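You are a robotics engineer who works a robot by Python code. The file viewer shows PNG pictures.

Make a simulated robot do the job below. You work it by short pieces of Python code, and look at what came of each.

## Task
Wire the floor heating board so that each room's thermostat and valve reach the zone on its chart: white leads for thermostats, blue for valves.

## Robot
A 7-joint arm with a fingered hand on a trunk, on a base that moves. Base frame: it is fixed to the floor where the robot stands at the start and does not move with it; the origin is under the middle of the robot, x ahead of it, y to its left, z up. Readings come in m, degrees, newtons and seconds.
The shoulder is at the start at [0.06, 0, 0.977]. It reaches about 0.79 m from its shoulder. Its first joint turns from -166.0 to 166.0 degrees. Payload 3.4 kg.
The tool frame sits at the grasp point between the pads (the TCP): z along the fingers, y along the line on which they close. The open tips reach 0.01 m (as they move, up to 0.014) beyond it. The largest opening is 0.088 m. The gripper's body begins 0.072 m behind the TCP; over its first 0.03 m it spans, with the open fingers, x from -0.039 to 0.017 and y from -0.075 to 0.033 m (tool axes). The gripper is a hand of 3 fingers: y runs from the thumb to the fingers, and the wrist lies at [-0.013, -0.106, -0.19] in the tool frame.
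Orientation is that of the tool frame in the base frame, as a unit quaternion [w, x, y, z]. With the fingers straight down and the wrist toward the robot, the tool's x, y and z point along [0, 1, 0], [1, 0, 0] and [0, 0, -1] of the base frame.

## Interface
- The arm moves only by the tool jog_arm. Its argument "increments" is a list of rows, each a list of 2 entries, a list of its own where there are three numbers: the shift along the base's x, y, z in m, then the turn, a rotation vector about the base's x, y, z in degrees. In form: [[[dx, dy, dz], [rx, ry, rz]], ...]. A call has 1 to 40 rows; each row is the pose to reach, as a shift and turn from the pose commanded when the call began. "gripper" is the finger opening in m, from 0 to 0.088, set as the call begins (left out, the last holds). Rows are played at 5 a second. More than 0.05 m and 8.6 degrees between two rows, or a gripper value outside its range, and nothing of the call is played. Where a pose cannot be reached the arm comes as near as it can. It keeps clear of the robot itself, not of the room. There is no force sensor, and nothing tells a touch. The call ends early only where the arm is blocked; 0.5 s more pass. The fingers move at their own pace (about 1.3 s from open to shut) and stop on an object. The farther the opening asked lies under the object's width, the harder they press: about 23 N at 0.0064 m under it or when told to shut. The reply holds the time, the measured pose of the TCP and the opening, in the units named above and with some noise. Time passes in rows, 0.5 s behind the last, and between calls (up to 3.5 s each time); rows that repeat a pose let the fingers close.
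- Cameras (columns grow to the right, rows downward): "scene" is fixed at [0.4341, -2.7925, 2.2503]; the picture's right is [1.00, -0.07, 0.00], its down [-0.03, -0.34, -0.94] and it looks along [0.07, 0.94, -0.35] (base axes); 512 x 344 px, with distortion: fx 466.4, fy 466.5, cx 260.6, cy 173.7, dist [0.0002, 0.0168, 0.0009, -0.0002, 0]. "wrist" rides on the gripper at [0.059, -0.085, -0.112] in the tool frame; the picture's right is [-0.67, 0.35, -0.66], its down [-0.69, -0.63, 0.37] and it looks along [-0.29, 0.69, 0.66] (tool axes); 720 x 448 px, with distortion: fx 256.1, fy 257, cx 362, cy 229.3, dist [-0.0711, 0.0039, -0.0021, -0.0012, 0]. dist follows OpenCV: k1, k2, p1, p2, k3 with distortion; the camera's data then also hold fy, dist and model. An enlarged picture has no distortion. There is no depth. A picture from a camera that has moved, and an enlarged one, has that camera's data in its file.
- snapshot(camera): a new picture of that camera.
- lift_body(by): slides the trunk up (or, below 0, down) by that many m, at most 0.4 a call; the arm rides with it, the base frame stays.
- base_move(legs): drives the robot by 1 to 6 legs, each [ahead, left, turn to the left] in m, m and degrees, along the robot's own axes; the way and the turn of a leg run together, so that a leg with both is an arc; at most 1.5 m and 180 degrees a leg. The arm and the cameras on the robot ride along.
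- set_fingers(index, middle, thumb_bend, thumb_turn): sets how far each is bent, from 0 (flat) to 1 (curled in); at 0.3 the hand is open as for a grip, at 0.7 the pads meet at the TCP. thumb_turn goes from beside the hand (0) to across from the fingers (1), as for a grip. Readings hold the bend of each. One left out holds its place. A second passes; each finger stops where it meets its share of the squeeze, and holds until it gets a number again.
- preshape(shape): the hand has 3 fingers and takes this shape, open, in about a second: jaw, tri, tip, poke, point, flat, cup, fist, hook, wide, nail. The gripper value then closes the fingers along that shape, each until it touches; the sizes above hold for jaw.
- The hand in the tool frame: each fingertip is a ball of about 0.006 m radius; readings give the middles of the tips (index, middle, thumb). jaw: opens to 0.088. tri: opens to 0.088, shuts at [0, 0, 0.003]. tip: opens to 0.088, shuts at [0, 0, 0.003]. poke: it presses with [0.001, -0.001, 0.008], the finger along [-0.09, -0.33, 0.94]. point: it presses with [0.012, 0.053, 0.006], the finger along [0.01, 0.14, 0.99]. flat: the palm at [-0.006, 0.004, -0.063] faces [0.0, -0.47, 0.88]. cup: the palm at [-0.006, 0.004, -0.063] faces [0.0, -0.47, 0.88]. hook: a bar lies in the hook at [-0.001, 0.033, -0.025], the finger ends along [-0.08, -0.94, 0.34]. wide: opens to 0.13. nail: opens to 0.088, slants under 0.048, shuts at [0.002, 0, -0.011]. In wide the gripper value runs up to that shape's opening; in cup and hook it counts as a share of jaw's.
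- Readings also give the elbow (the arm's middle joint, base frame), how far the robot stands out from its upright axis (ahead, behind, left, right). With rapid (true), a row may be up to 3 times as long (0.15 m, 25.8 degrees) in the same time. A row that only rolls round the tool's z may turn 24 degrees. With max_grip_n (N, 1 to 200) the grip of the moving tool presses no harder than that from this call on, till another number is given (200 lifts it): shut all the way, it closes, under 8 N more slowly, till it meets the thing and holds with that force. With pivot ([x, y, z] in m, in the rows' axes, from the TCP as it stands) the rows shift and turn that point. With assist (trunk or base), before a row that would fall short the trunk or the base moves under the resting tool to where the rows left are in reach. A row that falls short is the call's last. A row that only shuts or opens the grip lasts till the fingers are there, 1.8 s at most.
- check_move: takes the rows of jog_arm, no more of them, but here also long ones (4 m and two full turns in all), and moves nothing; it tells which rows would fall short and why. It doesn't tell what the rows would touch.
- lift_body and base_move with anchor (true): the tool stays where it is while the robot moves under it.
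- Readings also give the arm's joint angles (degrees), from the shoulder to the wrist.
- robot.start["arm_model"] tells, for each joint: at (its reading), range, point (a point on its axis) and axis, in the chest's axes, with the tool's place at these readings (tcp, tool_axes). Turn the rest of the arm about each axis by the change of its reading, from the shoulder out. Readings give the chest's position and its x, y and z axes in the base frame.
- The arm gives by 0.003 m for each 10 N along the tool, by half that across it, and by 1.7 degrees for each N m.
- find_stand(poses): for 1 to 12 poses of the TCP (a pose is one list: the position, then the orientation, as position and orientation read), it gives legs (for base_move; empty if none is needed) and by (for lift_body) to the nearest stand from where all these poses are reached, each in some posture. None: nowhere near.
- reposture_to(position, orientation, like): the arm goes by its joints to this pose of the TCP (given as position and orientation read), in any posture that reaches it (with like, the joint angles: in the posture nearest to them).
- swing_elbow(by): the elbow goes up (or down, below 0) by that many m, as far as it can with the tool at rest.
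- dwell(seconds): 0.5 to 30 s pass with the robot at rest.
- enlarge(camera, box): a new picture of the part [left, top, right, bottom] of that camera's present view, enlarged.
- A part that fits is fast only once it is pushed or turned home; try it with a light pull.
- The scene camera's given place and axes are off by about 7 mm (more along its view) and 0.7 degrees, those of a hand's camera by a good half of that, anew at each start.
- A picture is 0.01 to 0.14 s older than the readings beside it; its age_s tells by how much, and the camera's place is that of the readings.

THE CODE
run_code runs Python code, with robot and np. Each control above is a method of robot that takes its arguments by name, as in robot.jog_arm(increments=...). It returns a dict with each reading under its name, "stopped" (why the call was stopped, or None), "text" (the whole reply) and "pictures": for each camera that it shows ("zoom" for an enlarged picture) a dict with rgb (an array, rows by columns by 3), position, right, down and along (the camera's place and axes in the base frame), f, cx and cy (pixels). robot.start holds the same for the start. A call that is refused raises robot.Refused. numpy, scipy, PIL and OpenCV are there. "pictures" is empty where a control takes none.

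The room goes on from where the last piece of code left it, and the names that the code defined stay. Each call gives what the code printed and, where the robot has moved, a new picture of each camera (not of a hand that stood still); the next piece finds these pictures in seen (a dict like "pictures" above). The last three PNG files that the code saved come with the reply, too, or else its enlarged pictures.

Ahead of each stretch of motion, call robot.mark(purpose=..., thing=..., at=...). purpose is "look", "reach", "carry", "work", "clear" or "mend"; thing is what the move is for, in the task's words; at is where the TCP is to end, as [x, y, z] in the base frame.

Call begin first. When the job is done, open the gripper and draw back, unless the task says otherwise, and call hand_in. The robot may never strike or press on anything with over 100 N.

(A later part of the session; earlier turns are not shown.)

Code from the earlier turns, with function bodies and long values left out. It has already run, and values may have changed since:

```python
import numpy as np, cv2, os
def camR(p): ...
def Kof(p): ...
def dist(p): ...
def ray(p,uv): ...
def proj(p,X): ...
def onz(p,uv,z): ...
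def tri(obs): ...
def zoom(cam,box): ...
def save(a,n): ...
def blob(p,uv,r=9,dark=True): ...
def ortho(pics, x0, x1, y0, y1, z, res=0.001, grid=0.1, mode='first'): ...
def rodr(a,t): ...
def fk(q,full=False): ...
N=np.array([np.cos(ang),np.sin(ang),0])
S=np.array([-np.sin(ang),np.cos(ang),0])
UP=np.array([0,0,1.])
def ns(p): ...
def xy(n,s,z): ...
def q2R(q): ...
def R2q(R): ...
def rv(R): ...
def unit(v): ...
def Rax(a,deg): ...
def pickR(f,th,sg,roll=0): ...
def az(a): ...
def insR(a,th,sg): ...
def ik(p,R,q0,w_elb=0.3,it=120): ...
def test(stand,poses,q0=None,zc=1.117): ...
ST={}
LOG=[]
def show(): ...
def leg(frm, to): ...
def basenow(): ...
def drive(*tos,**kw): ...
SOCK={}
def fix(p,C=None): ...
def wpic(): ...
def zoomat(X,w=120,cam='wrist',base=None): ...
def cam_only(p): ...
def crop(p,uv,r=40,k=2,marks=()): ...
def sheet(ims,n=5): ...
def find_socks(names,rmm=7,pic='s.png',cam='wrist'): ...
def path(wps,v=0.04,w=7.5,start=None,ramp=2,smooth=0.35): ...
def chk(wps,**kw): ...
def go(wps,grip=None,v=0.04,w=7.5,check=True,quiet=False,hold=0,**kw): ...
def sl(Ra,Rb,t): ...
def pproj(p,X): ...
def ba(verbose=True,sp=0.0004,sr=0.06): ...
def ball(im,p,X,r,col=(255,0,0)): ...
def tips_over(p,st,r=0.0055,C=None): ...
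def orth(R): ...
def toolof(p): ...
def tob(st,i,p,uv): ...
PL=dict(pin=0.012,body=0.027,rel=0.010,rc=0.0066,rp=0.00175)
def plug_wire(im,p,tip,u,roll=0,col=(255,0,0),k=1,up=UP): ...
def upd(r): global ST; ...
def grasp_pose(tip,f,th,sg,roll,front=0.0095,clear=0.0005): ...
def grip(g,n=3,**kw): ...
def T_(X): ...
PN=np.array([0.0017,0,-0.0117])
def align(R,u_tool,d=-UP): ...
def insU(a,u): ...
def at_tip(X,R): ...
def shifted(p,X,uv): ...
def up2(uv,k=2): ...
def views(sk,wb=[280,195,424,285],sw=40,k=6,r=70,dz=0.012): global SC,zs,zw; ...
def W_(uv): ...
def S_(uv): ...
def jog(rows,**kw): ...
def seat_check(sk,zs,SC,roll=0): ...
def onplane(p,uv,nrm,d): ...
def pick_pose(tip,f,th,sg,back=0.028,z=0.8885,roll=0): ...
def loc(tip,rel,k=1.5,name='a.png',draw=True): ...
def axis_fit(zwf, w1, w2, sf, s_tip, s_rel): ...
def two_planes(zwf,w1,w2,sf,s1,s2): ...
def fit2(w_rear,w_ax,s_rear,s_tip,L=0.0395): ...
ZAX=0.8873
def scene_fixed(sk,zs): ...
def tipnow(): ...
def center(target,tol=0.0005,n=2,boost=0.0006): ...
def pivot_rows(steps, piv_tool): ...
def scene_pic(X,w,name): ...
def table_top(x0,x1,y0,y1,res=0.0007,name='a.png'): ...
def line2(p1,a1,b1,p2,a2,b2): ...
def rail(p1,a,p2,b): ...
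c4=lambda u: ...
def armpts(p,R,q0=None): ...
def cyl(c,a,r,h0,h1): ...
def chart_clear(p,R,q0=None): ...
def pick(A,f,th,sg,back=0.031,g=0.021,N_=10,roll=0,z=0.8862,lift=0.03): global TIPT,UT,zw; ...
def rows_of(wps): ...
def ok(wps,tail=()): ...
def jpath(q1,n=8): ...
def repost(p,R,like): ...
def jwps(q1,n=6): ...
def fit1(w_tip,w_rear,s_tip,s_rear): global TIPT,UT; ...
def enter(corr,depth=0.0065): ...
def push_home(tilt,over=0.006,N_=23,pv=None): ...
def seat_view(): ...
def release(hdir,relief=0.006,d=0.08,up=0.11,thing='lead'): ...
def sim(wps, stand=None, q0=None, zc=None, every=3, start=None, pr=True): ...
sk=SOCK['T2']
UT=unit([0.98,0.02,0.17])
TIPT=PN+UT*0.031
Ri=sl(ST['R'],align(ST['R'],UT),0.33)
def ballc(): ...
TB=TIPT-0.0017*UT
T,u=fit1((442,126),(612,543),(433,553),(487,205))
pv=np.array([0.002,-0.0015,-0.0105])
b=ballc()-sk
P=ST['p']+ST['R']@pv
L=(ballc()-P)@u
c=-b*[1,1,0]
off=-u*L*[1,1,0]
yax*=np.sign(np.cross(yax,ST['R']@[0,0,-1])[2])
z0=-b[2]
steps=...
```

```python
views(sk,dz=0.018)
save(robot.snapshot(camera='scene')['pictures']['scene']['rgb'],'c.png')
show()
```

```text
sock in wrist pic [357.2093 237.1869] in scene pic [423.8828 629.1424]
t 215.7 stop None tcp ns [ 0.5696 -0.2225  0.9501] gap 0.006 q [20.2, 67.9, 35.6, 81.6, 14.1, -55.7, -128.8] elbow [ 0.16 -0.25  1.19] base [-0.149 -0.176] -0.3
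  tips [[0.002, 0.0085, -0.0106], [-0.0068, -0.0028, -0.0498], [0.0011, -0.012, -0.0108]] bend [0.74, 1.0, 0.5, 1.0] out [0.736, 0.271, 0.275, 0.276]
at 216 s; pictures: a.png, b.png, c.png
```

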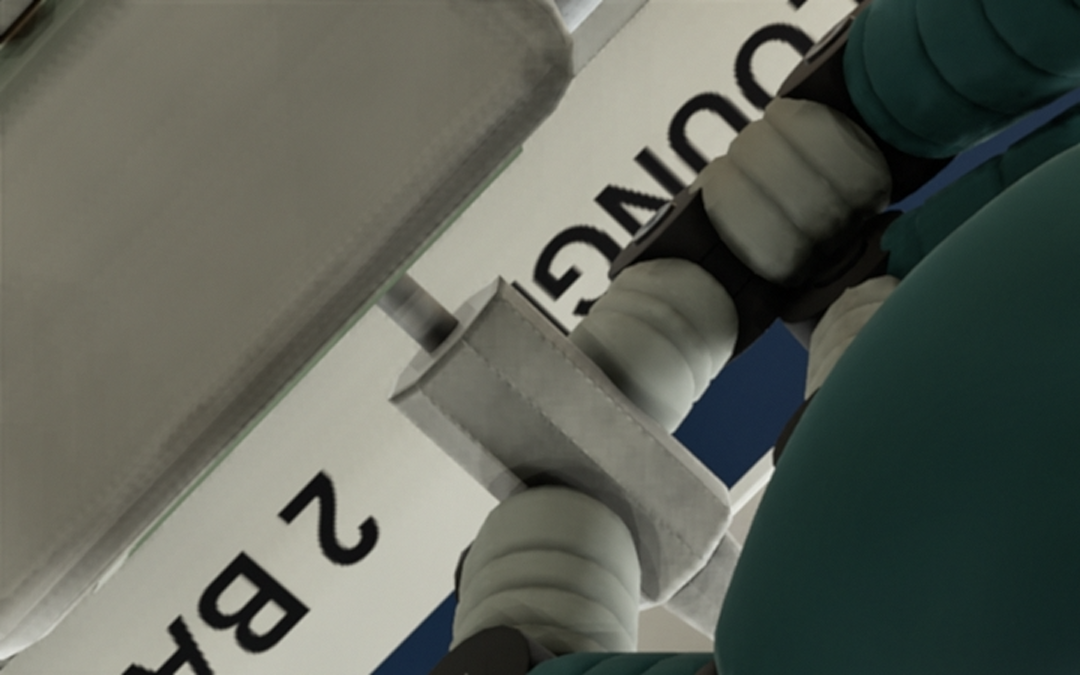

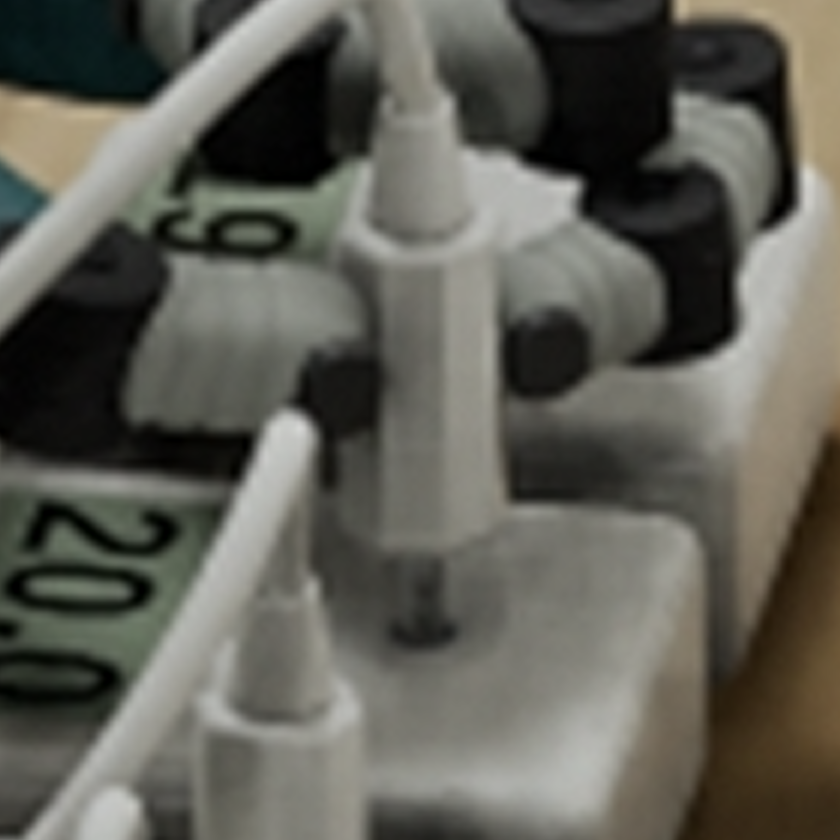

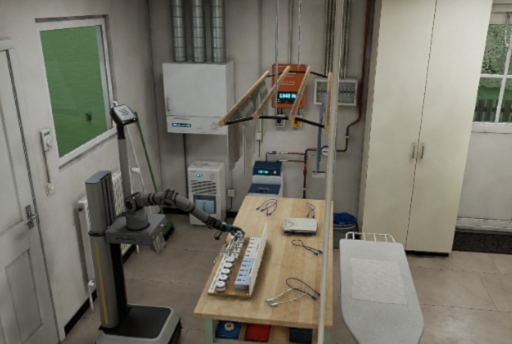

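```python
p1=ST['p'].copy()
jog([[0,0,-0.002],[0,0,-0.006],[0,0,-0.011],[0,0,-0.015],[0,0,-0.0175]],gripper=0.0,max_grip_n=23)
print((ns(ST['p']-p1)*1e3).round(1));seat_view()
```

```text
t 217.8 stop None tcp ns [ 0.5694 -0.2231  0.9378] gap 0.0057 q [19.3, 70.1, 34.6, 79.9, 12.9, -56.3, -127.6] elbow [ 0.16 -0.24  1.17] base [-0.149 -0.176] -0.4
  tips [[0.0025, 0.0071, -0.0114], [-0.0068, -0.0028, -0.0498], [0.0, -0.0097, -0.0121]] bend [0.75, 1.0, 0.5, 1.0] out [0.736, 0.271, 0.275, 0.276]
[ -0.2  -0.7 -12.3]
sock in wrist pic [481.6579 335.2061] in scene pic [423.8828 629.1424]
at 218 s; pictures: scene, wrist, a.png, b.png
```

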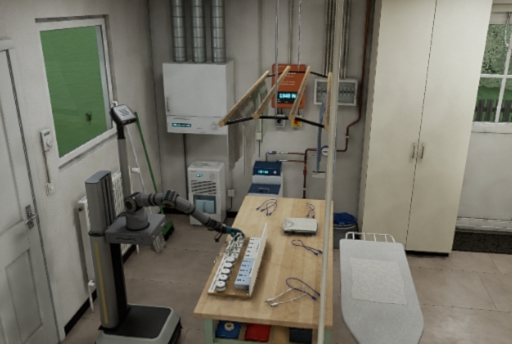

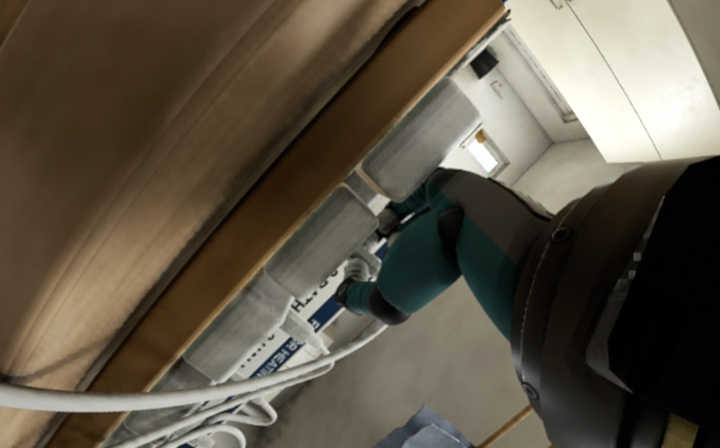

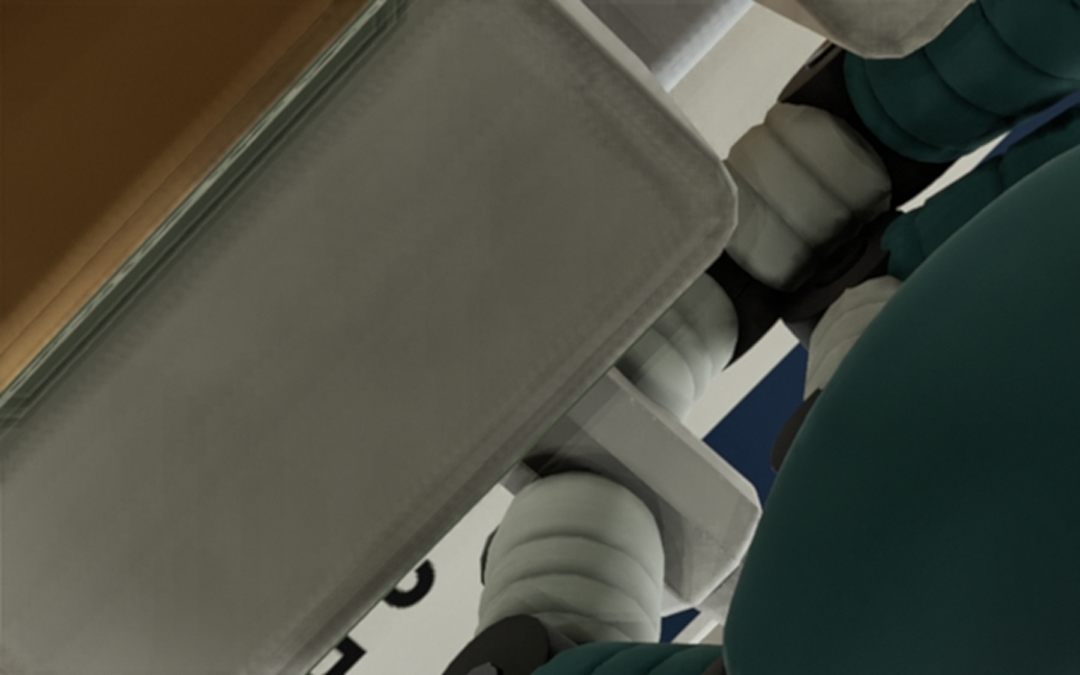

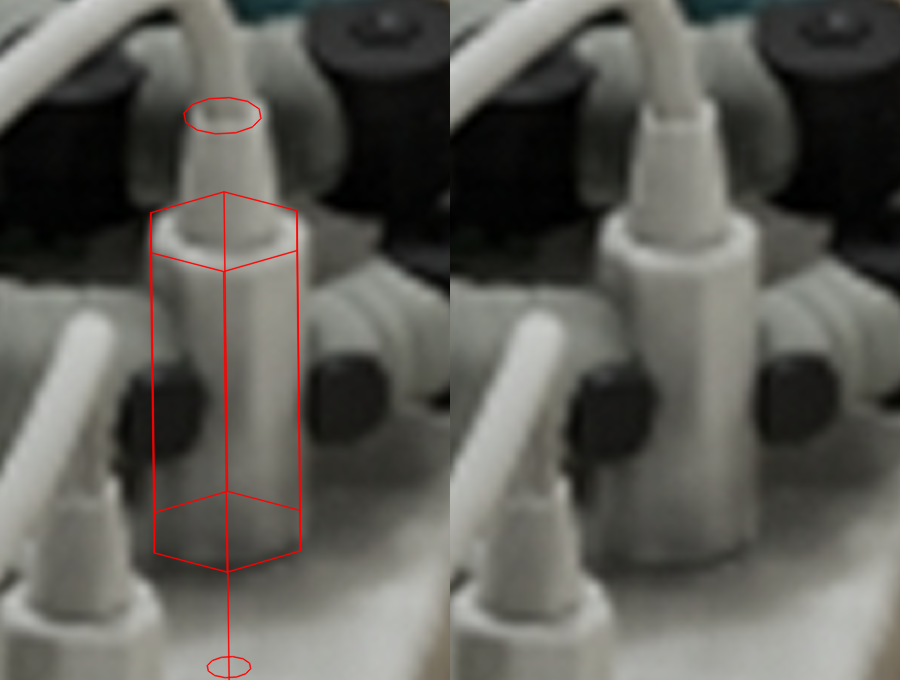

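```python
release(52,thing='white lead at the KITCHEN thermostat')
tl=table_top(0.45,1.1,-0.15,0.45,name='a.png')
scene_pic(xy(0.55,-0.33,0.86),90,'b.png')
```

```text
t 220.8 stop None tcp ns [ 0.5201 -0.1587  1.0466] gap 0.0231 q [21.1, 48.6, 44.3, 99.9, 29.9, -61.2, -136.2] elbow [ 0.12 -0.23  1.27] base [-0.149 -0.176] -0.3
  tips [[0.0016, 0.0179, -0.011], [-0.0075, -0.0028, -0.04], [0.002, -0.018, -0.0119]] bend [0.71, 0.93, 0.5, 1.0] out [0.69, 0.271, 0.275, 0.276]
  err mm [-0.   1.4 -1.2] deg [0.17 0.39 0.13] rows 7
at 221 s; pictures: scene, wrist, a.png, b.png
```

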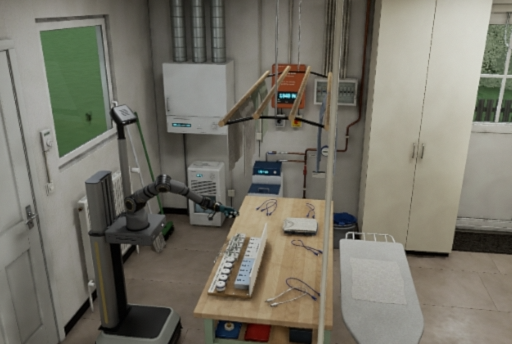

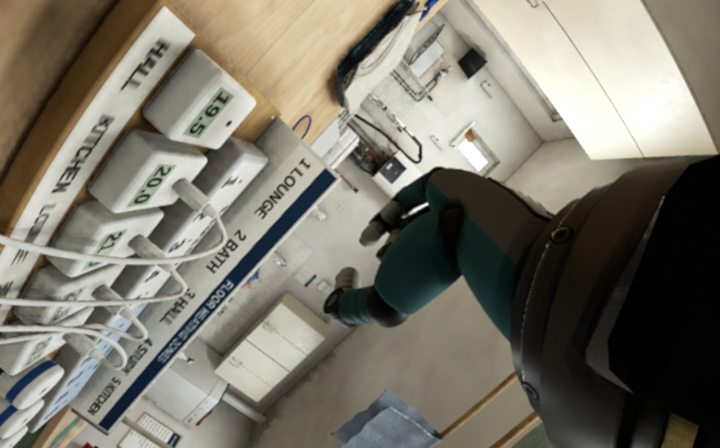

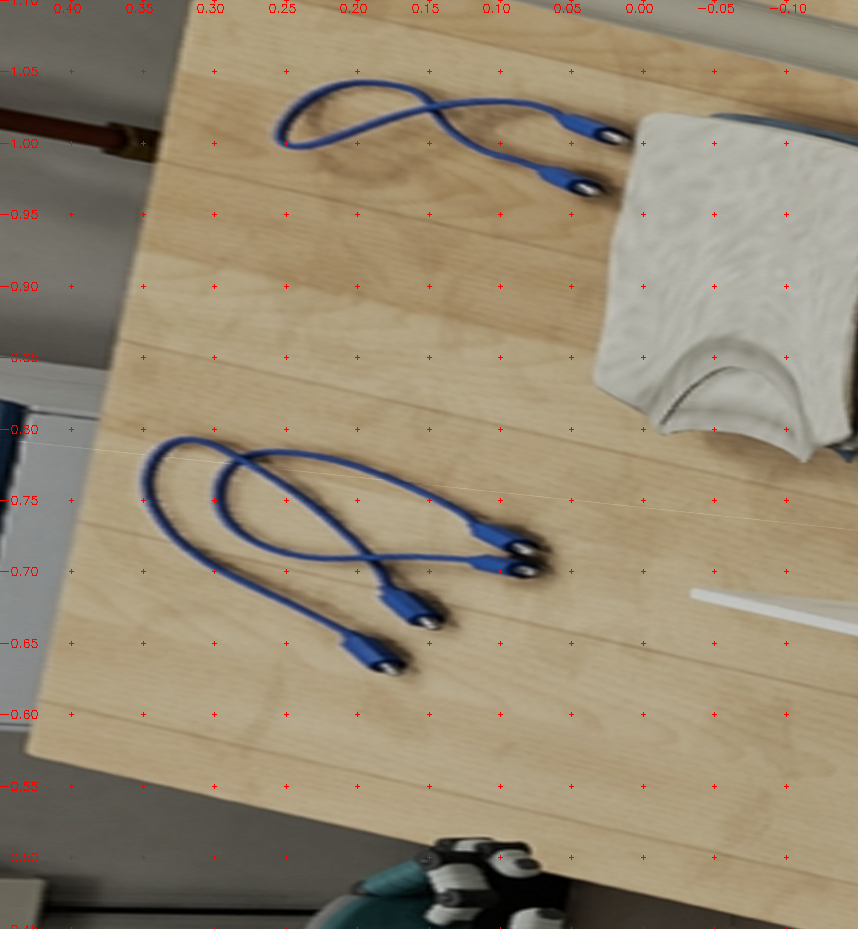

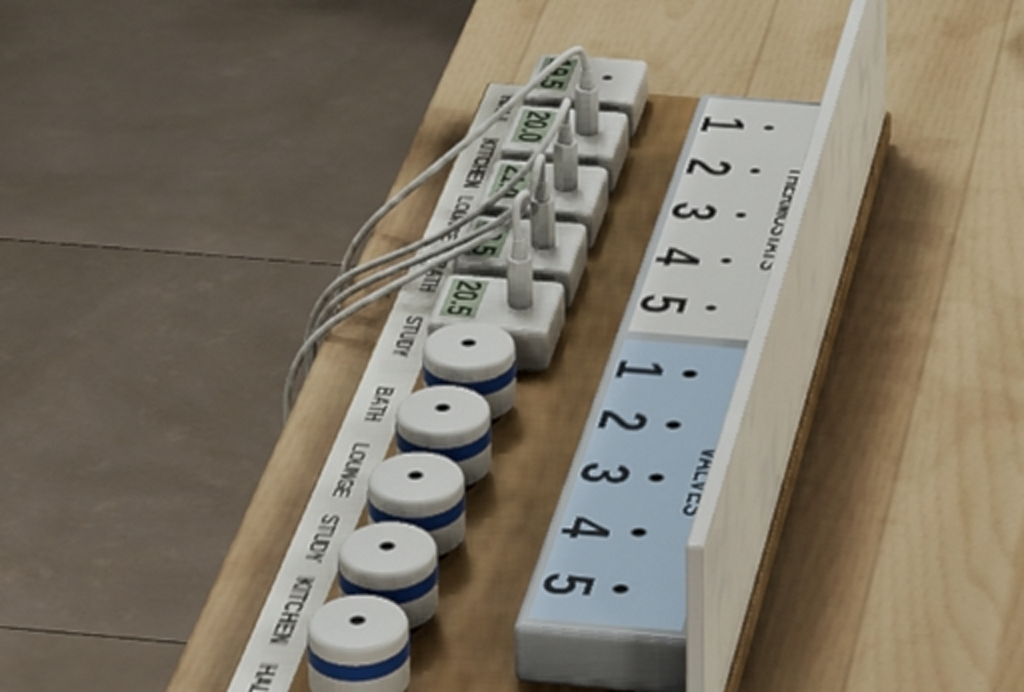

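```python
A=np.array([0.630,0.173,ZAX]);f=unit([-0.58,-0.81,0])
pg,Rg=pick_pose(A,f,8,-1,0.032,0.8862)
print(ns(pg),ns(f))
for st in [(-0.10,0.05,0),(-0.08,0.12,0),(-0.05,0.2,0)]:
    print(st)
    b=basenow();off=xy(st[0]-b[0],st[1]-b[1],0)
    q=sim([(pg+[0,0,0.06],Rg)],stand=st,every=5)
    Rl=align(insR(10,0,-1),unit([-0.8,0.55,-0.2]))
    q2=sim([(pg+[0,0,0.12],sl(Rg,Rl,0.3)),(xy(0.50,0.28,1.25),Rl),(xy(0.42,0.2,1.36),Rl)],stand=st,q0=q,every=5)
```

```text
[0.5906 0.3286 0.8749] [-0.3972 -0.9177  0.    ]
(-0.1, 0.05, 0)
0 [  20.   50.   45.   98.   32.  -62. -136.] err 0.000 elb [ 0.17 -0.    1.26] wr [0.37 0.16 1.09]
5 [   3.   67.   54.   68.   54.  -74. -134.] err 0.000 elb [0.21 0.07 1.2 ] wr [0.42 0.28 1.1 ]
10 [ -26.   87.   64.   11.   67.  -74. -134.] err 0.019 elb [0.18 0.19 1.11] wr [0.45 0.35 1.12]
14 [ -26.   88.   68.   11.   74.  -74. -118.] err 0.049 elb [0.18 0.19 1.11] wr [0.45 0.35 1.12]
0 [ -26.   87.   68.   12.   74.  -73. -115.] err 0.000 elb [0.18 0.19 1.11] wr [0.45 0.35 1.12]
5 [-34.  88.  66.   2.  71. -66. -87.] err 0.024 elb [0.16 0.22 1.11] wr [0.43 0.37 1.13]
10 [-164.  117.   72.    2.   76.  -74. -172.] err 1.107 elb [-0.27  0.08  0.99] wr [-0.53  0.18  0.85]
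15 [-164.  118.   92.    2.   96.  -91. -172.] err 1.095 elb [-0.27  0.08  0.99] wr [-0.53  0.18  0.84]
20 [-164.  118.   92.    2.   97. -114. -172.] err 1.022 elb [-0.27  0.08  0.99] wr [-0.53  0.18  0.85]
25 [-164.  118.   87.    2.   92. -115. -172.] err 0.993 elb [-0.27  0.08  0.99] wr [-0.53  0.18  0.84]
(-0.08, 0.12, 0)
0 [  20.   50.   45.   99.   32.  -62. -136.] err 0.000 elb [0.19 0.07 1.26] wr [0.39 0.23 1.09]
5 [   8.   63.   54.   76.   54.  -73. -131.] err 0.000 elb [0.22 0.11 1.21] wr [0.43 0.32 1.1 ]
10 [  -7.   78.   63.   42.   68.  -77. -123.] err 0.000 elb [0.23 0.18 1.15] wr [0.48 0.37 1.12]
14 [ -20.   86.   70.   14.   75.  -75. -121.] err 0.004 elb [0.22 0.24 1.12] wr [0.49 0.38 1.12]
0 [ -13.   83.   70.   27.   74.  -75. -113.] err 0.000 elb [0.23 0.21 1.13] wr [0.49 0.38 1.13]
5 [  5.  73.  70.  64.  64. -73. -62.] err 0.000 elb [0.23 0.13 1.18] wr [0.44 0.36 1.14]
10 [ 10.  67.  72.  80.  52. -81. -17.] err 0.000 elb [0.23 0.11 1.2 ] wr [0.39 0.37 1.15]
15 [ 10.  63.  77.  85.  46. -98.  17.] err 0.000 elb [0.22 0.11 1.22] wr [0.35 0.39 1.19]
20 [   6.   58.   83.   80.   44. -115.   40.] err 0.000 elb [0.21 0.13 1.25] wr [0.33 0.42 1.26]
25 [  35.   40.  105.   96.   60. -115.   34.] err 0.000 elb [0.13 0.05 1.32] wr [0.25 0.34 1.37]
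(-0.05, 0.2, 0)
0 [  21.   49.   45.   99.   32.  -62. -136.] err 0.000 elb [0.22 0.15 1.26] wr [0.42 0.31 1.09]
5 [  14.   59.   54.   84.   53.  -72. -128.] err 0.000 elb [0.24 0.17 1.23] wr [0.45 0.37 1.1 ]
10 [  11.   69.   63.   69.   68.  -76. -115.] err 0.000 elb [0.26 0.18 1.19] wr [0.48 0.39 1.12]
14 [  12.   74.   69.   64.   75.  -76. -104.] err 0.000 elb [0.27 0.18 1.17] wr [0.5  0.38 1.12]
0 [  13.   74.   69.   66.   75.  -75. -100.] err 0.000 elb [0.26 0.18 1.17] wr [0.5  0.38 1.13]
5 [ 25.  67.  73.  87.  63. -71. -57.] err 0.000 elb [0.25 0.13 1.2 ] wr [0.44 0.36 1.14]
10 [ 30.  64.  78. 100.  50. -80. -14.] err 0.000 elb [0.23 0.11 1.22] wr [0.39 0.37 1.15]
15 [ 31.  61.  85. 106.  45. -98.  19.] err 0.000 elb [0.23 0.11 1.23] wr [0.35 0.39 1.19]
20 [  29.   55.   94.  102.   48. -115.   44.] err 0.003 elb [0.21 0.13 1.26] wr [0.33 0.42 1.26]
25 [  59.   48.  124.  112.   59. -115.   31.] err 0.000 elb [0.13 0.06 1.3 ] wr [0.25 0.34 1.37]
at 221 s; pictures: none, as the robot has not moved
```

```python
last=None
for s_ in LOG:
    if 'R' not in s_: continue
    if last is not None and np.linalg.norm(s_['p']-last)<0.03: continue
    last=s_['p'];b=s_['robot x, y, heading'];R=s_['R']
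    print(s_['time_s'],ns(s_['p']).round(3),'g',(R.T@-UP).round(2),'h',round(np.degrees(np.arctan2(-R[:,2]@S,R[:,2]@N))),np.round(s_['joint angles']).astype(int),ns([b[0],b[1],0])[:2].round(2),round(b[2]+12.2),round(s_['chest position'][2],2),s_['finger_gap'])
print([ (j.get('range')) for j in robot.start['arm_model']['joints']] if 'joints' in robot.start['arm_model'] else robot.start['arm_model'])
```

```text
0.0 [ 0.403 -0.183  1.156] g [0. 0. 1.] h 0 [ 31   2 -25  74  31  83 -54] [0. 0.] 12 0.98 0.0878
1.7 [ 0.506 -0.186  1.156] g [-0. -0.  1.] h -51 [ 31   2 -25  74  31  83 -54] [0.15 0.08] 0 0.98 0.0879
6.6 [0.655 0.051 0.959] g [-0.46 -0.14  0.87] h 48 [120 -46 114  84 -10  80 134] [0.15 0.08] 0 0.98 0.0301
8.3 [0.652 0.049 0.895] g [-0.42 -0.18  0.89] h 53 [122 -52 118  87  -8  75 136] [0.15 0.08] 0 0.98 0.0227
16.6 [0.675 0.083 0.876] g [-0.3  -0.    0.95] h 32 [128 -54 121  77   5  79 129] [0.15 0.08] 0 0.98 0.0205
20.6 [0.676 0.083 0.948] g [-0.3  -0.    0.96] h 32 [128 -50 116  70   3  88 124] [0.15 0.08] 0 0.98 0.0081
25.9 [0.658 0.032 1.189] g [ 0.96 -0.04  0.29] h 54 [ 22 -20  23 111 -50  19 -18] [0.15 0.08] 0 0.98 0.007
29.9 [ 0.47  -0.312  1.19 ] g [ 0.96 -0.04  0.29] h 54 [ 22 -20  23 111 -50  19 -18] [-0.04 -0.27] 0 0.98 0.0071
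39.8 [ 0.572 -0.34   0.973] g [0.97 0.11 0.2 ] h 56 [112 -70  90 114 -31 -26  10] [-0.04 -0.27] 0 0.98 0.0065
45.7 [ 0.57  -0.341  0.943] g [0.99 0.02 0.11] h 55 [112 -73  98 117   1 -30 -16] [-0.04 -0.27] 0 0.98 0.0069
51.2 [ 0.514 -0.285  1.009] g [0.99 0.03 0.12] h 55 [ 90 -60  86 127  -3 -18 -24] [-0.04 -0.27] 0 0.98 0.0239
54.3 [0.723 0.204 1.008] g [0.99 0.03 0.12] h 55 [ 90 -60  86 127  -3 -18 -24] [0.17 0.22] 0 0.98 0.0239
56.9 [0.834 0.296 0.941] g [ 0.57 -0.    0.82] h 80 [133 -55 120  63  17  41 -10] [0.17 0.22] 0 0.98 0.0213
58.7 [0.836 0.298 0.878] g [ 0.58 -0.    0.81] h 80 [131 -60 121  68  18  34  -8] [0.17 0.22] 0 0.98 0.0214
64.6 [0.722 0.218 1.212] g [-0.82  0.    0.58] h -60 [127   4 115  84  35  46  23] [0.17 0.22] 0 0.98 0.0074
69.5 [ 0.381 -0.383  1.212] g [-0.82 -0.    0.58] h -60 [127   4 115  85  35  45  23] [-0.17 -0.38] 0 0.98 0.0072
77.5 [ 0.569 -0.387  0.966] g [-0.94 -0.02  0.33] h -39 [ 42  55  57  84  25 -21  11] [-0.17 -0.38] 0 0.98 0.0059
103.3 [ 0.578 -0.396  0.938] g [-0.84 -0.    0.55] h 8 [  9  69  57  47  62 -76 -20] [-0.17 -0.38] 0 0.98 0.0238
111.2 [ 0.488 -0.386  1.041] g [-0.84 -0.    0.54] h 8 [ 26  48  69  77  71 -88 -16] [-0.17 -0.38] 0 0.98 0.023
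117.2 [ 0.489 -0.385  1.175] g [-0.84 -0.    0.54] h 8 [ 26  49  70  77  70 -88 -16] [-0.17 -0.38] 0 1.11 0.023
119.7 [ 0.857 -0.479  1.176] g [-0.84 -0.    0.54] h 8 [ 26  49  70  77  70 -88 -16] [ 0.2  -0.47] 0 1.11 0.023
123.4 [ 0.848 -0.439  0.936] g [-0.09  0.    1.  ] h -72 [  36   68   69   81   81  -53 -108] [ 0.2  -0.47] 0 1.11 0.022
125.5 [ 0.843 -0.437  0.876] g [-0.09 -0.    1.  ] h -74 [  35   74   64   81   73  -47 -103] [ 0.2  -0.47] 0 1.11 0.022
138.6 [ 0.821 -0.472  1.33 ] g [ 0.96 -0.1   0.25] h 50 [  48   11   67   89   90  -33 -173] [ 0.2  -0.47] 0 1.11 0.0079
152.4 [ 0.8   -0.483  1.43 ] g [ 0.8  -0.46 -0.39] h 51 [  45   11   59   99   16  -56 -112] [ 0.2  -0.47] 0 1.11 0.0073
161.5 [ 0.72  -0.481  1.466] g [ 0.8  -0.46 -0.39] h 51 [ 50 -21  49 112  23 -44 -89] [ 0.2  -0.47] 0 1.11 0.0072
165.0 [ 0.4   -0.24   1.465] g [ 0.8  -0.45 -0.39] h 51 [ 50 -21  49 112  23 -44 -90] [-0.12 -0.23] 0 1.11 0.0074
169.5 [ 0.573 -0.284  0.974] g [1.   0.04 0.06] h 52 [  25   63   38   91   12  -61 -129] [-0.12 -0.23] 0 1.11 0.0074
178.0 [ 0.57  -0.281  0.938] g [0.99 0.02 0.12] h 52 [  24   68   38   88   11  -61 -127] [-0.12 -0.23] 0 1.11 0.0068
181.9 [ 0.523 -0.221  1.086] g [0.99 0.02 0.12] h 52 [  28   42   52  106   33  -61 -137] [-0.12 -0.23] 0 1.11 0.0231
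184.2 [ 0.8   -0.119  1.085] g [0.99 0.02 0.12] h 53 [  28   42   52  106   33  -61 -137] [ 0.16 -0.13] 0 1.11 0.0231
187.6 [ 0.779 -0.122  0.939] g [ 0.17 -0.    0.99] h 104 [  34   64   65   84   80  -60 -112] [ 0.16 -0.13] 0 1.11 0.0223
189.3 [ 0.784 -0.119  0.877] g [ 0.19 -0.    0.98] h 103 [  30   70   59   82   74  -57 -108] [ 0.16 -0.13] 0 1.11 0.0226
193.0 [ 0.766 -0.048  0.875] g [-0.23 -0.    0.97] h -76 [ 39  72  65  94  68 -42 -91] [ 0.16 -0.13] 0 1.11 0.0087
198.1 [ 0.689 -0.061  1.418] g [ 0.8  -0.56 -0.2 ] h 49 [  45  -13   63  109   45  -52 -106] [ 0.16 -0.13] 0 1.11 0.0076
200.8 [ 0.388 -0.107  1.418] g [ 0.8  -0.56 -0.2 ] h 49 [  45  -13   63  109   45  -52 -106] [-0.15 -0.18] 0 1.11 0.0065
205.6 [ 0.57  -0.221  0.974] g [0.99 0.03 0.1 ] h 52 [  21   64   37   84   16  -55 -129] [-0.15 -0.18] 0 1.11 0.0065
217.8 [ 0.569 -0.223  0.938] g [0.99 0.05 0.1 ] h 52 [  19   70   35   80   13  -56 -128] [-0.15 -0.18] 0 1.11 0.0057
220.8 [ 0.52  -0.159  1.047] g [0.99 0.05 0.11] h 52 [  21   49   44  100   30  -61 -136] [-0.15 -0.18] 0 1.11 0.0231
{'at': [31.17, 2.39, -25.28, 73.46, 31.32, 82.75, -54.21], 'range': [[-164.0, 164.0], [-84.0, 118.0], [-147.0, 147.0], [2.0, 147.0], [-164.0, 164.0], [-115.0, 115.0], [-172.0, 172.0]], 'point': [[0.0605, -0.0001, -0.1532], [0.0606, -0.0001, 0.0003], [0.0634, -0.0018, 0.0784], [0.0889, -0.0343, 0.2592], [0.1383, -0.1069, 0.317], [0.2523, -0.2769, 0.3693], [0.2944, -0.2769, 0.3134]], 'axis': [[-0.0006, 0.0001, -1.0], [0.5176, 0.8556, -0.0002], [0.0363, -0.0217, 0.9991], [0.8331, 0.5528, -0.0182], [0.5394, -0.8048, 0.2479], [0.6481, 0.5847, 0.4879], [0.6014, 0.0001, -0.799]], 'slides': [False, False, False, False, False, False, False], 'tcp': [0.3581, -0.2642, 0.1795], 'tool_axes': [[0.0, 1.0, 0.0001], [1.0, 0.0, -0.0006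], [-0.0006, 0.0001, -1.0]]}
at 221 s; pictures: none, as the robot has not moved
```

```python
th=16
pg,Rg=pick_pose(A,f,th,-1,0.032,0.8862)
robot.mark(purpose='reach',thing='blue lead for the HALL valve',at=pg.tolist())
drive((-0.05,0.22,0))
print(ok([(pg+[0,0,0.06],Rg)]))
go([(pg+[0,0,0.06],Rg)],grip=0.021)
zw=zoomat(A-f*0.025,144);save(cv2.resize(zw['rgb'],None,fx=1.5,fy=1.5,interpolation=cv2.INTER_CUBIC),'a.png')
```

```text
t 223.5 stop None tcp ns [0.6204 0.2367 1.0476] gap 0.0231 q [20.9, 48.8, 44.1, 99.9, 29.4, -61.8, -135.8] elbow [0.22 0.17 1.27] base [-0.044  0.22 ] -0.2
  tips [[0.0016, 0.0179, -0.011], [-0.0075, -0.0028, -0.04], [0.002, -0.018, -0.0119]] bend [0.71, 0.93, 0.5, 1.0] out [0.69, 0.268, 0.262, 0.28]
(True, 'every row is in reach')
t 227.0 stop None tcp ns [0.5919 0.3274 0.9353] gap 0.0209 q [8.4, 73.8, 65.0, 59.8, 76.5, -79.8, -109.0] elbow [0.27 0.21 1.17] base [-0.044  0.22 ] -0.2
  tips [[0.0018, 0.0166, -0.01], [-0.0066, -0.0038, -0.0392], [0.0023, -0.0166, -0.0119]] bend [0.71, 0.93, 0.5, 1.0] out [0.69, 0.268, 0.262, 0.28]
  err mm [ 1.9  0.2 -0.2] deg [ 0.04  0.18 -0.03] rows 15
at 227 s; pictures: scene, wrist, a.png
```

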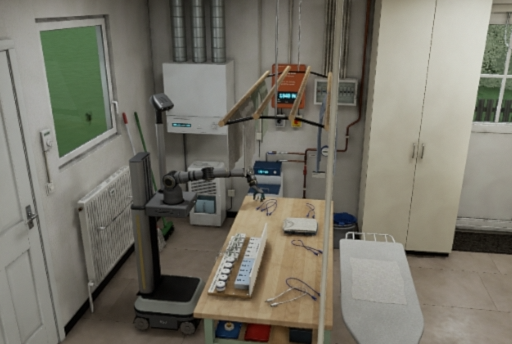

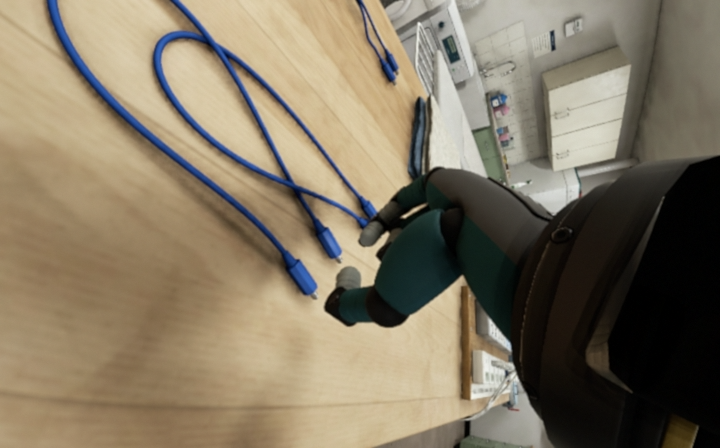

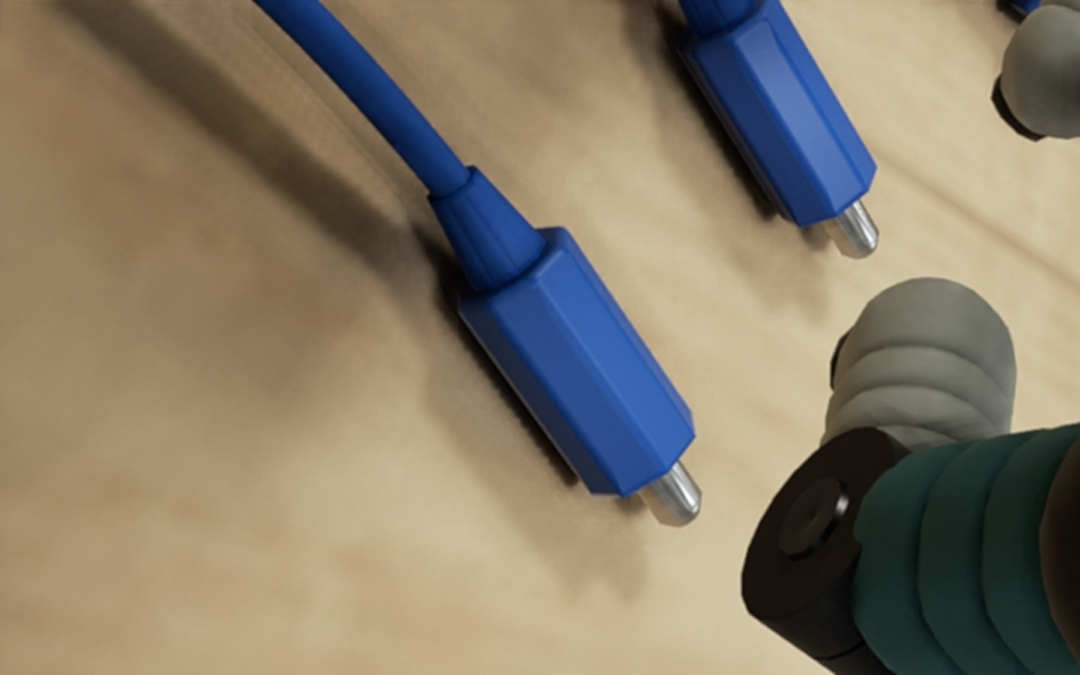

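```python
print(PL)
A,f=loc((689,519),(449,180))
z=fix(zw)
def Z(uv,h=ZAX): return onz(z,up2(uv,1.5),h)
o=z['position'];side=np.cross(UP,f)
def lat(uv):
    o,d=ray(z,up2(uv,1.5));n_=unit(np.cross(d,f));return (A-o)@n_*1000
print('half widths',[round(lat(u),2) for u in [(460,305),(592,491),(570,232),(694,422),(646,505),(700,488)]])
z2=zoom('wrist',[150,10,400,230]);save(cv2.resize(z2['rgb'],None,fx=1.5,fy=1.5,interpolation=cv2.INTER_CUBIC),'b.png')
print(ns(pg),ST['p'],zw['position'])
```

```text
{'pin': 0.0135, 'body': 0.026, 'rel': 0.01, 'rc': 0.0065, 'rp': 0.0017}
tip [0.5766 0.3022 0.8873] len 45.7 f [-0.4754 -0.8798  0.    ]
half widths [np.float64(-5.83), np.float64(-6.12), np.float64(6.46), np.float64(5.96), np.float64(-2.67), np.float64(2.69)]
[0.59   0.3271 0.8754] [0.6477 0.1949 0.9353] [0.6297 0.3152 1.0265]
at 227 s; pictures: a.png, b.png
```

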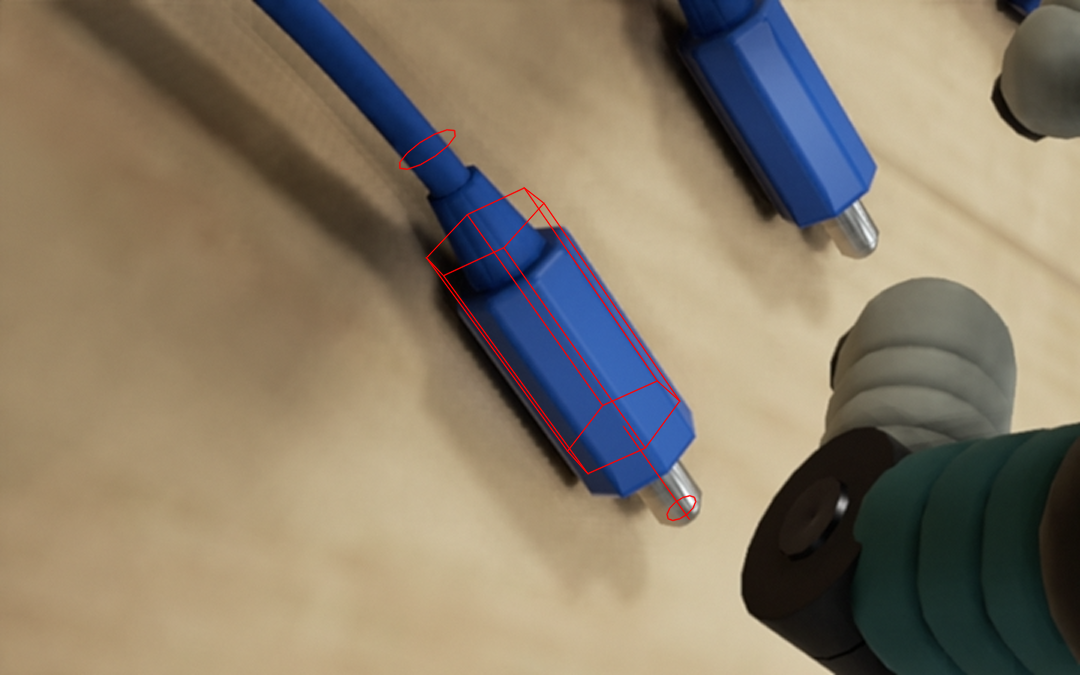

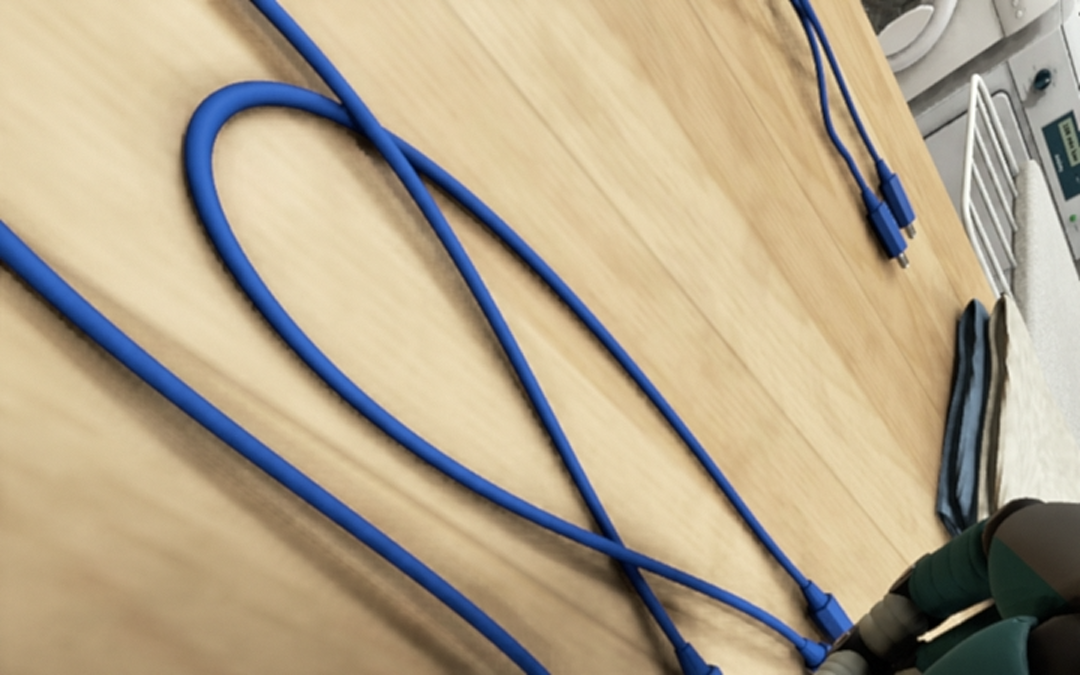

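```python
PLW=dict(PL);PLB=dict(pin=0.0100,body=0.026,rel=0.010,rc=0.0064,rp=0.0027)
PLW['rc']=0.0064
def plug_wire(im,p,tip,u,roll=0,col=(255,0,0),k=1,up=UP,full=True):
    u=unit(u);a=np.cross(u,up if abs(u@up)<0.9 else N);a=unit(a);b=np.cross(a,u);cam=np.array(p['position'])
    def ring(d,r,n,ph=0): t=np.radians(ph)+np.arange(n)*2*np.pi/n;return tip-u*d+r*(np.outer(np.cos(t),a)+np.outer(np.sin(t),b))
    def pl(X,cl=True):
        uv=(proj(p,X)+0.5)*k-0.5;cv2.polylines(im,[np.round(uv*16).astype(np.int32)],cl,col,1,cv2.LINE_AA,4)
    f_=ring(PL['pin'],PL['rc'],8,roll+22.5);r_=ring(PL['pin']+PL['body'],PL['rc'],8,roll+22.5);c=tip-u*PL['pin']
    vis=[((f_[i]+f_[(i+1)%8])/2-c)@(cam-f_[i])>0 for i in range(8)]
    for i in range(8):
        j=(i+1)%8
        if vis[i] or vis[i-1]: pl(np.array([f_[i],r_[i]]),False)
        if vis[i] or u@(cam-c)>0: pl(np.array([f_[i],f_[j]]),False)
        if vis[i] or u@(cam-c)<0: pl(np.array([r_[i],r_[j]]),False)
    sd=unit(np.cross(u,cam-tip));bc=tip-u*PL['rp'];w=unit(np.cross(cam-bc,sd));w*=np.sign(w@u);t=np.linspace(0,np.pi,12)
    pl(np.vstack([c+sd*PL['rp'],bc+PL['rp']*(np.outer(np.cos(t),sd)+np.outer(np.sin(t),w)),c-sd*PL['rp']]),False)
    pl(ring(PL['pin']+PL['body']+PL['rel'],0.0026,12));pl(ring(PL['pin']+PL['body'],0.0039,12))
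    return im
PL=PLB
def big(z,k=1.5): return cv2.resize(z['rgb'],None,fx=k,fy=k,interpolation=cv2.INTER_CUBIC)
bc=Z((678,503));B=Z((449,180));f=unit(bc-B);A=bc+f*PL['rp'];print(np.linalg.norm(A-B),ns(f))
save(np.hstack([plug_wire(big(zw),z,A,f,0,k=1.5)[100:600,350:800],big(zw)[100:600,350:800]]).repeat(2,0).repeat(2,1),'a.png')
```

```text
0.04608372685230292 [-0.4747 -0.8801  0.    ]
at 227 s; pictures: a.png
```

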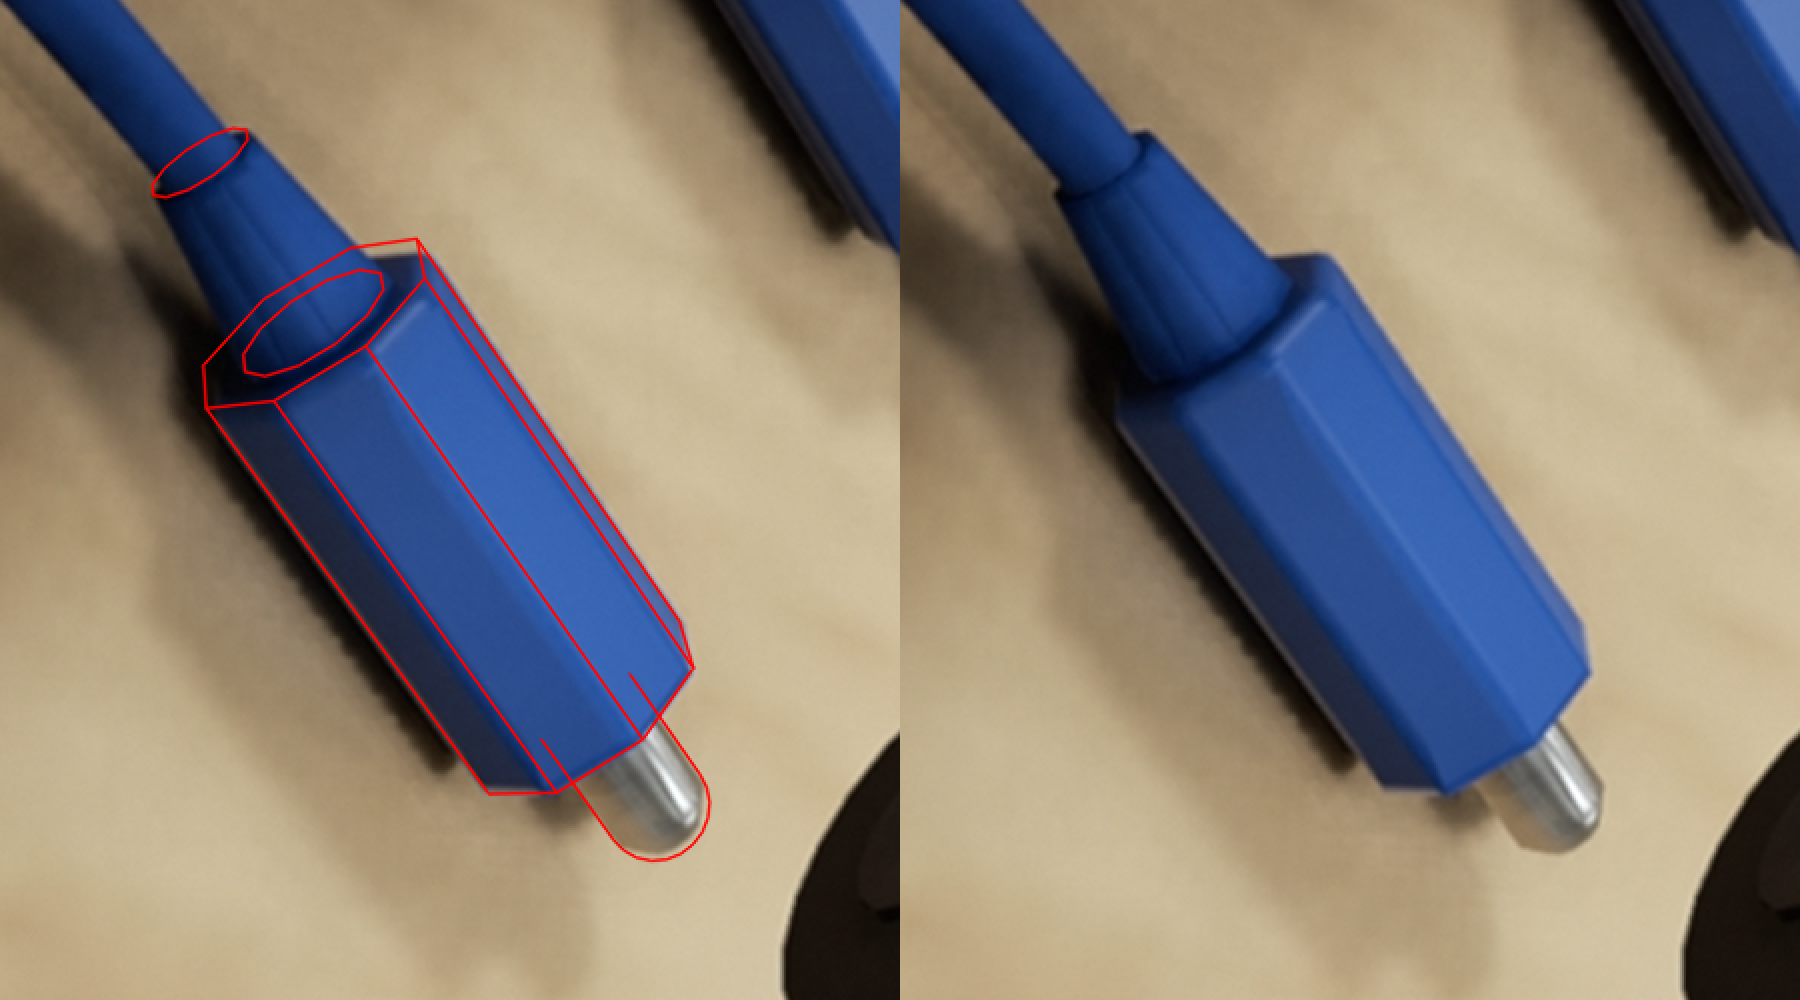

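```python
PLB.update(pin=0.0098,rp=0.0026);A=A-f*0.0003
pick(A,f,16,-1,back=0.0280,N_=11)
```

```text
t 228.5 stop None tcp ns [0.5873 0.3226 0.877 ] gap 0.0211 q [6.6, 80.6, 62.8, 57.4, 72.5, -79.1, -102.0] elbow [0.27 0.22 1.14] base [-0.044  0.22 ] -0.2
  tips [[0.0018, 0.0166, -0.01], [-0.0066, -0.0038, -0.0392], [0.0023, -0.0166, -0.0119]] bend [0.71, 0.93, 0.5, 1.0] out [0.684, 0.268, 0.262, 0.28]
  err mm [-0.3  0.1  1.5] deg [-0.16 -0.12 -0.11] rows 6
pinch z 0.887736028357863
t 229.7 stop None tcp ns [0.5874 0.3218 0.8751] gap 0.0106 q [6.6, 80.6, 62.8, 57.5, 72.5, -79.1, -101.9] elbow [0.28 0.22 1.14] base [-0.044  0.22 ] -0.2
  tips [[0.0027, 0.0091, -0.0125], [-0.0066, -0.0025, -0.0425], [0.0025, -0.0123, -0.0131]] bend [0.74, 0.95, 0.5, 1.0] out [0.68, 0.268, 0.262, 0.28]
pinch z 0.8858360804772768
at 230 s; pictures: scene, wrist, a.png, b.png
```

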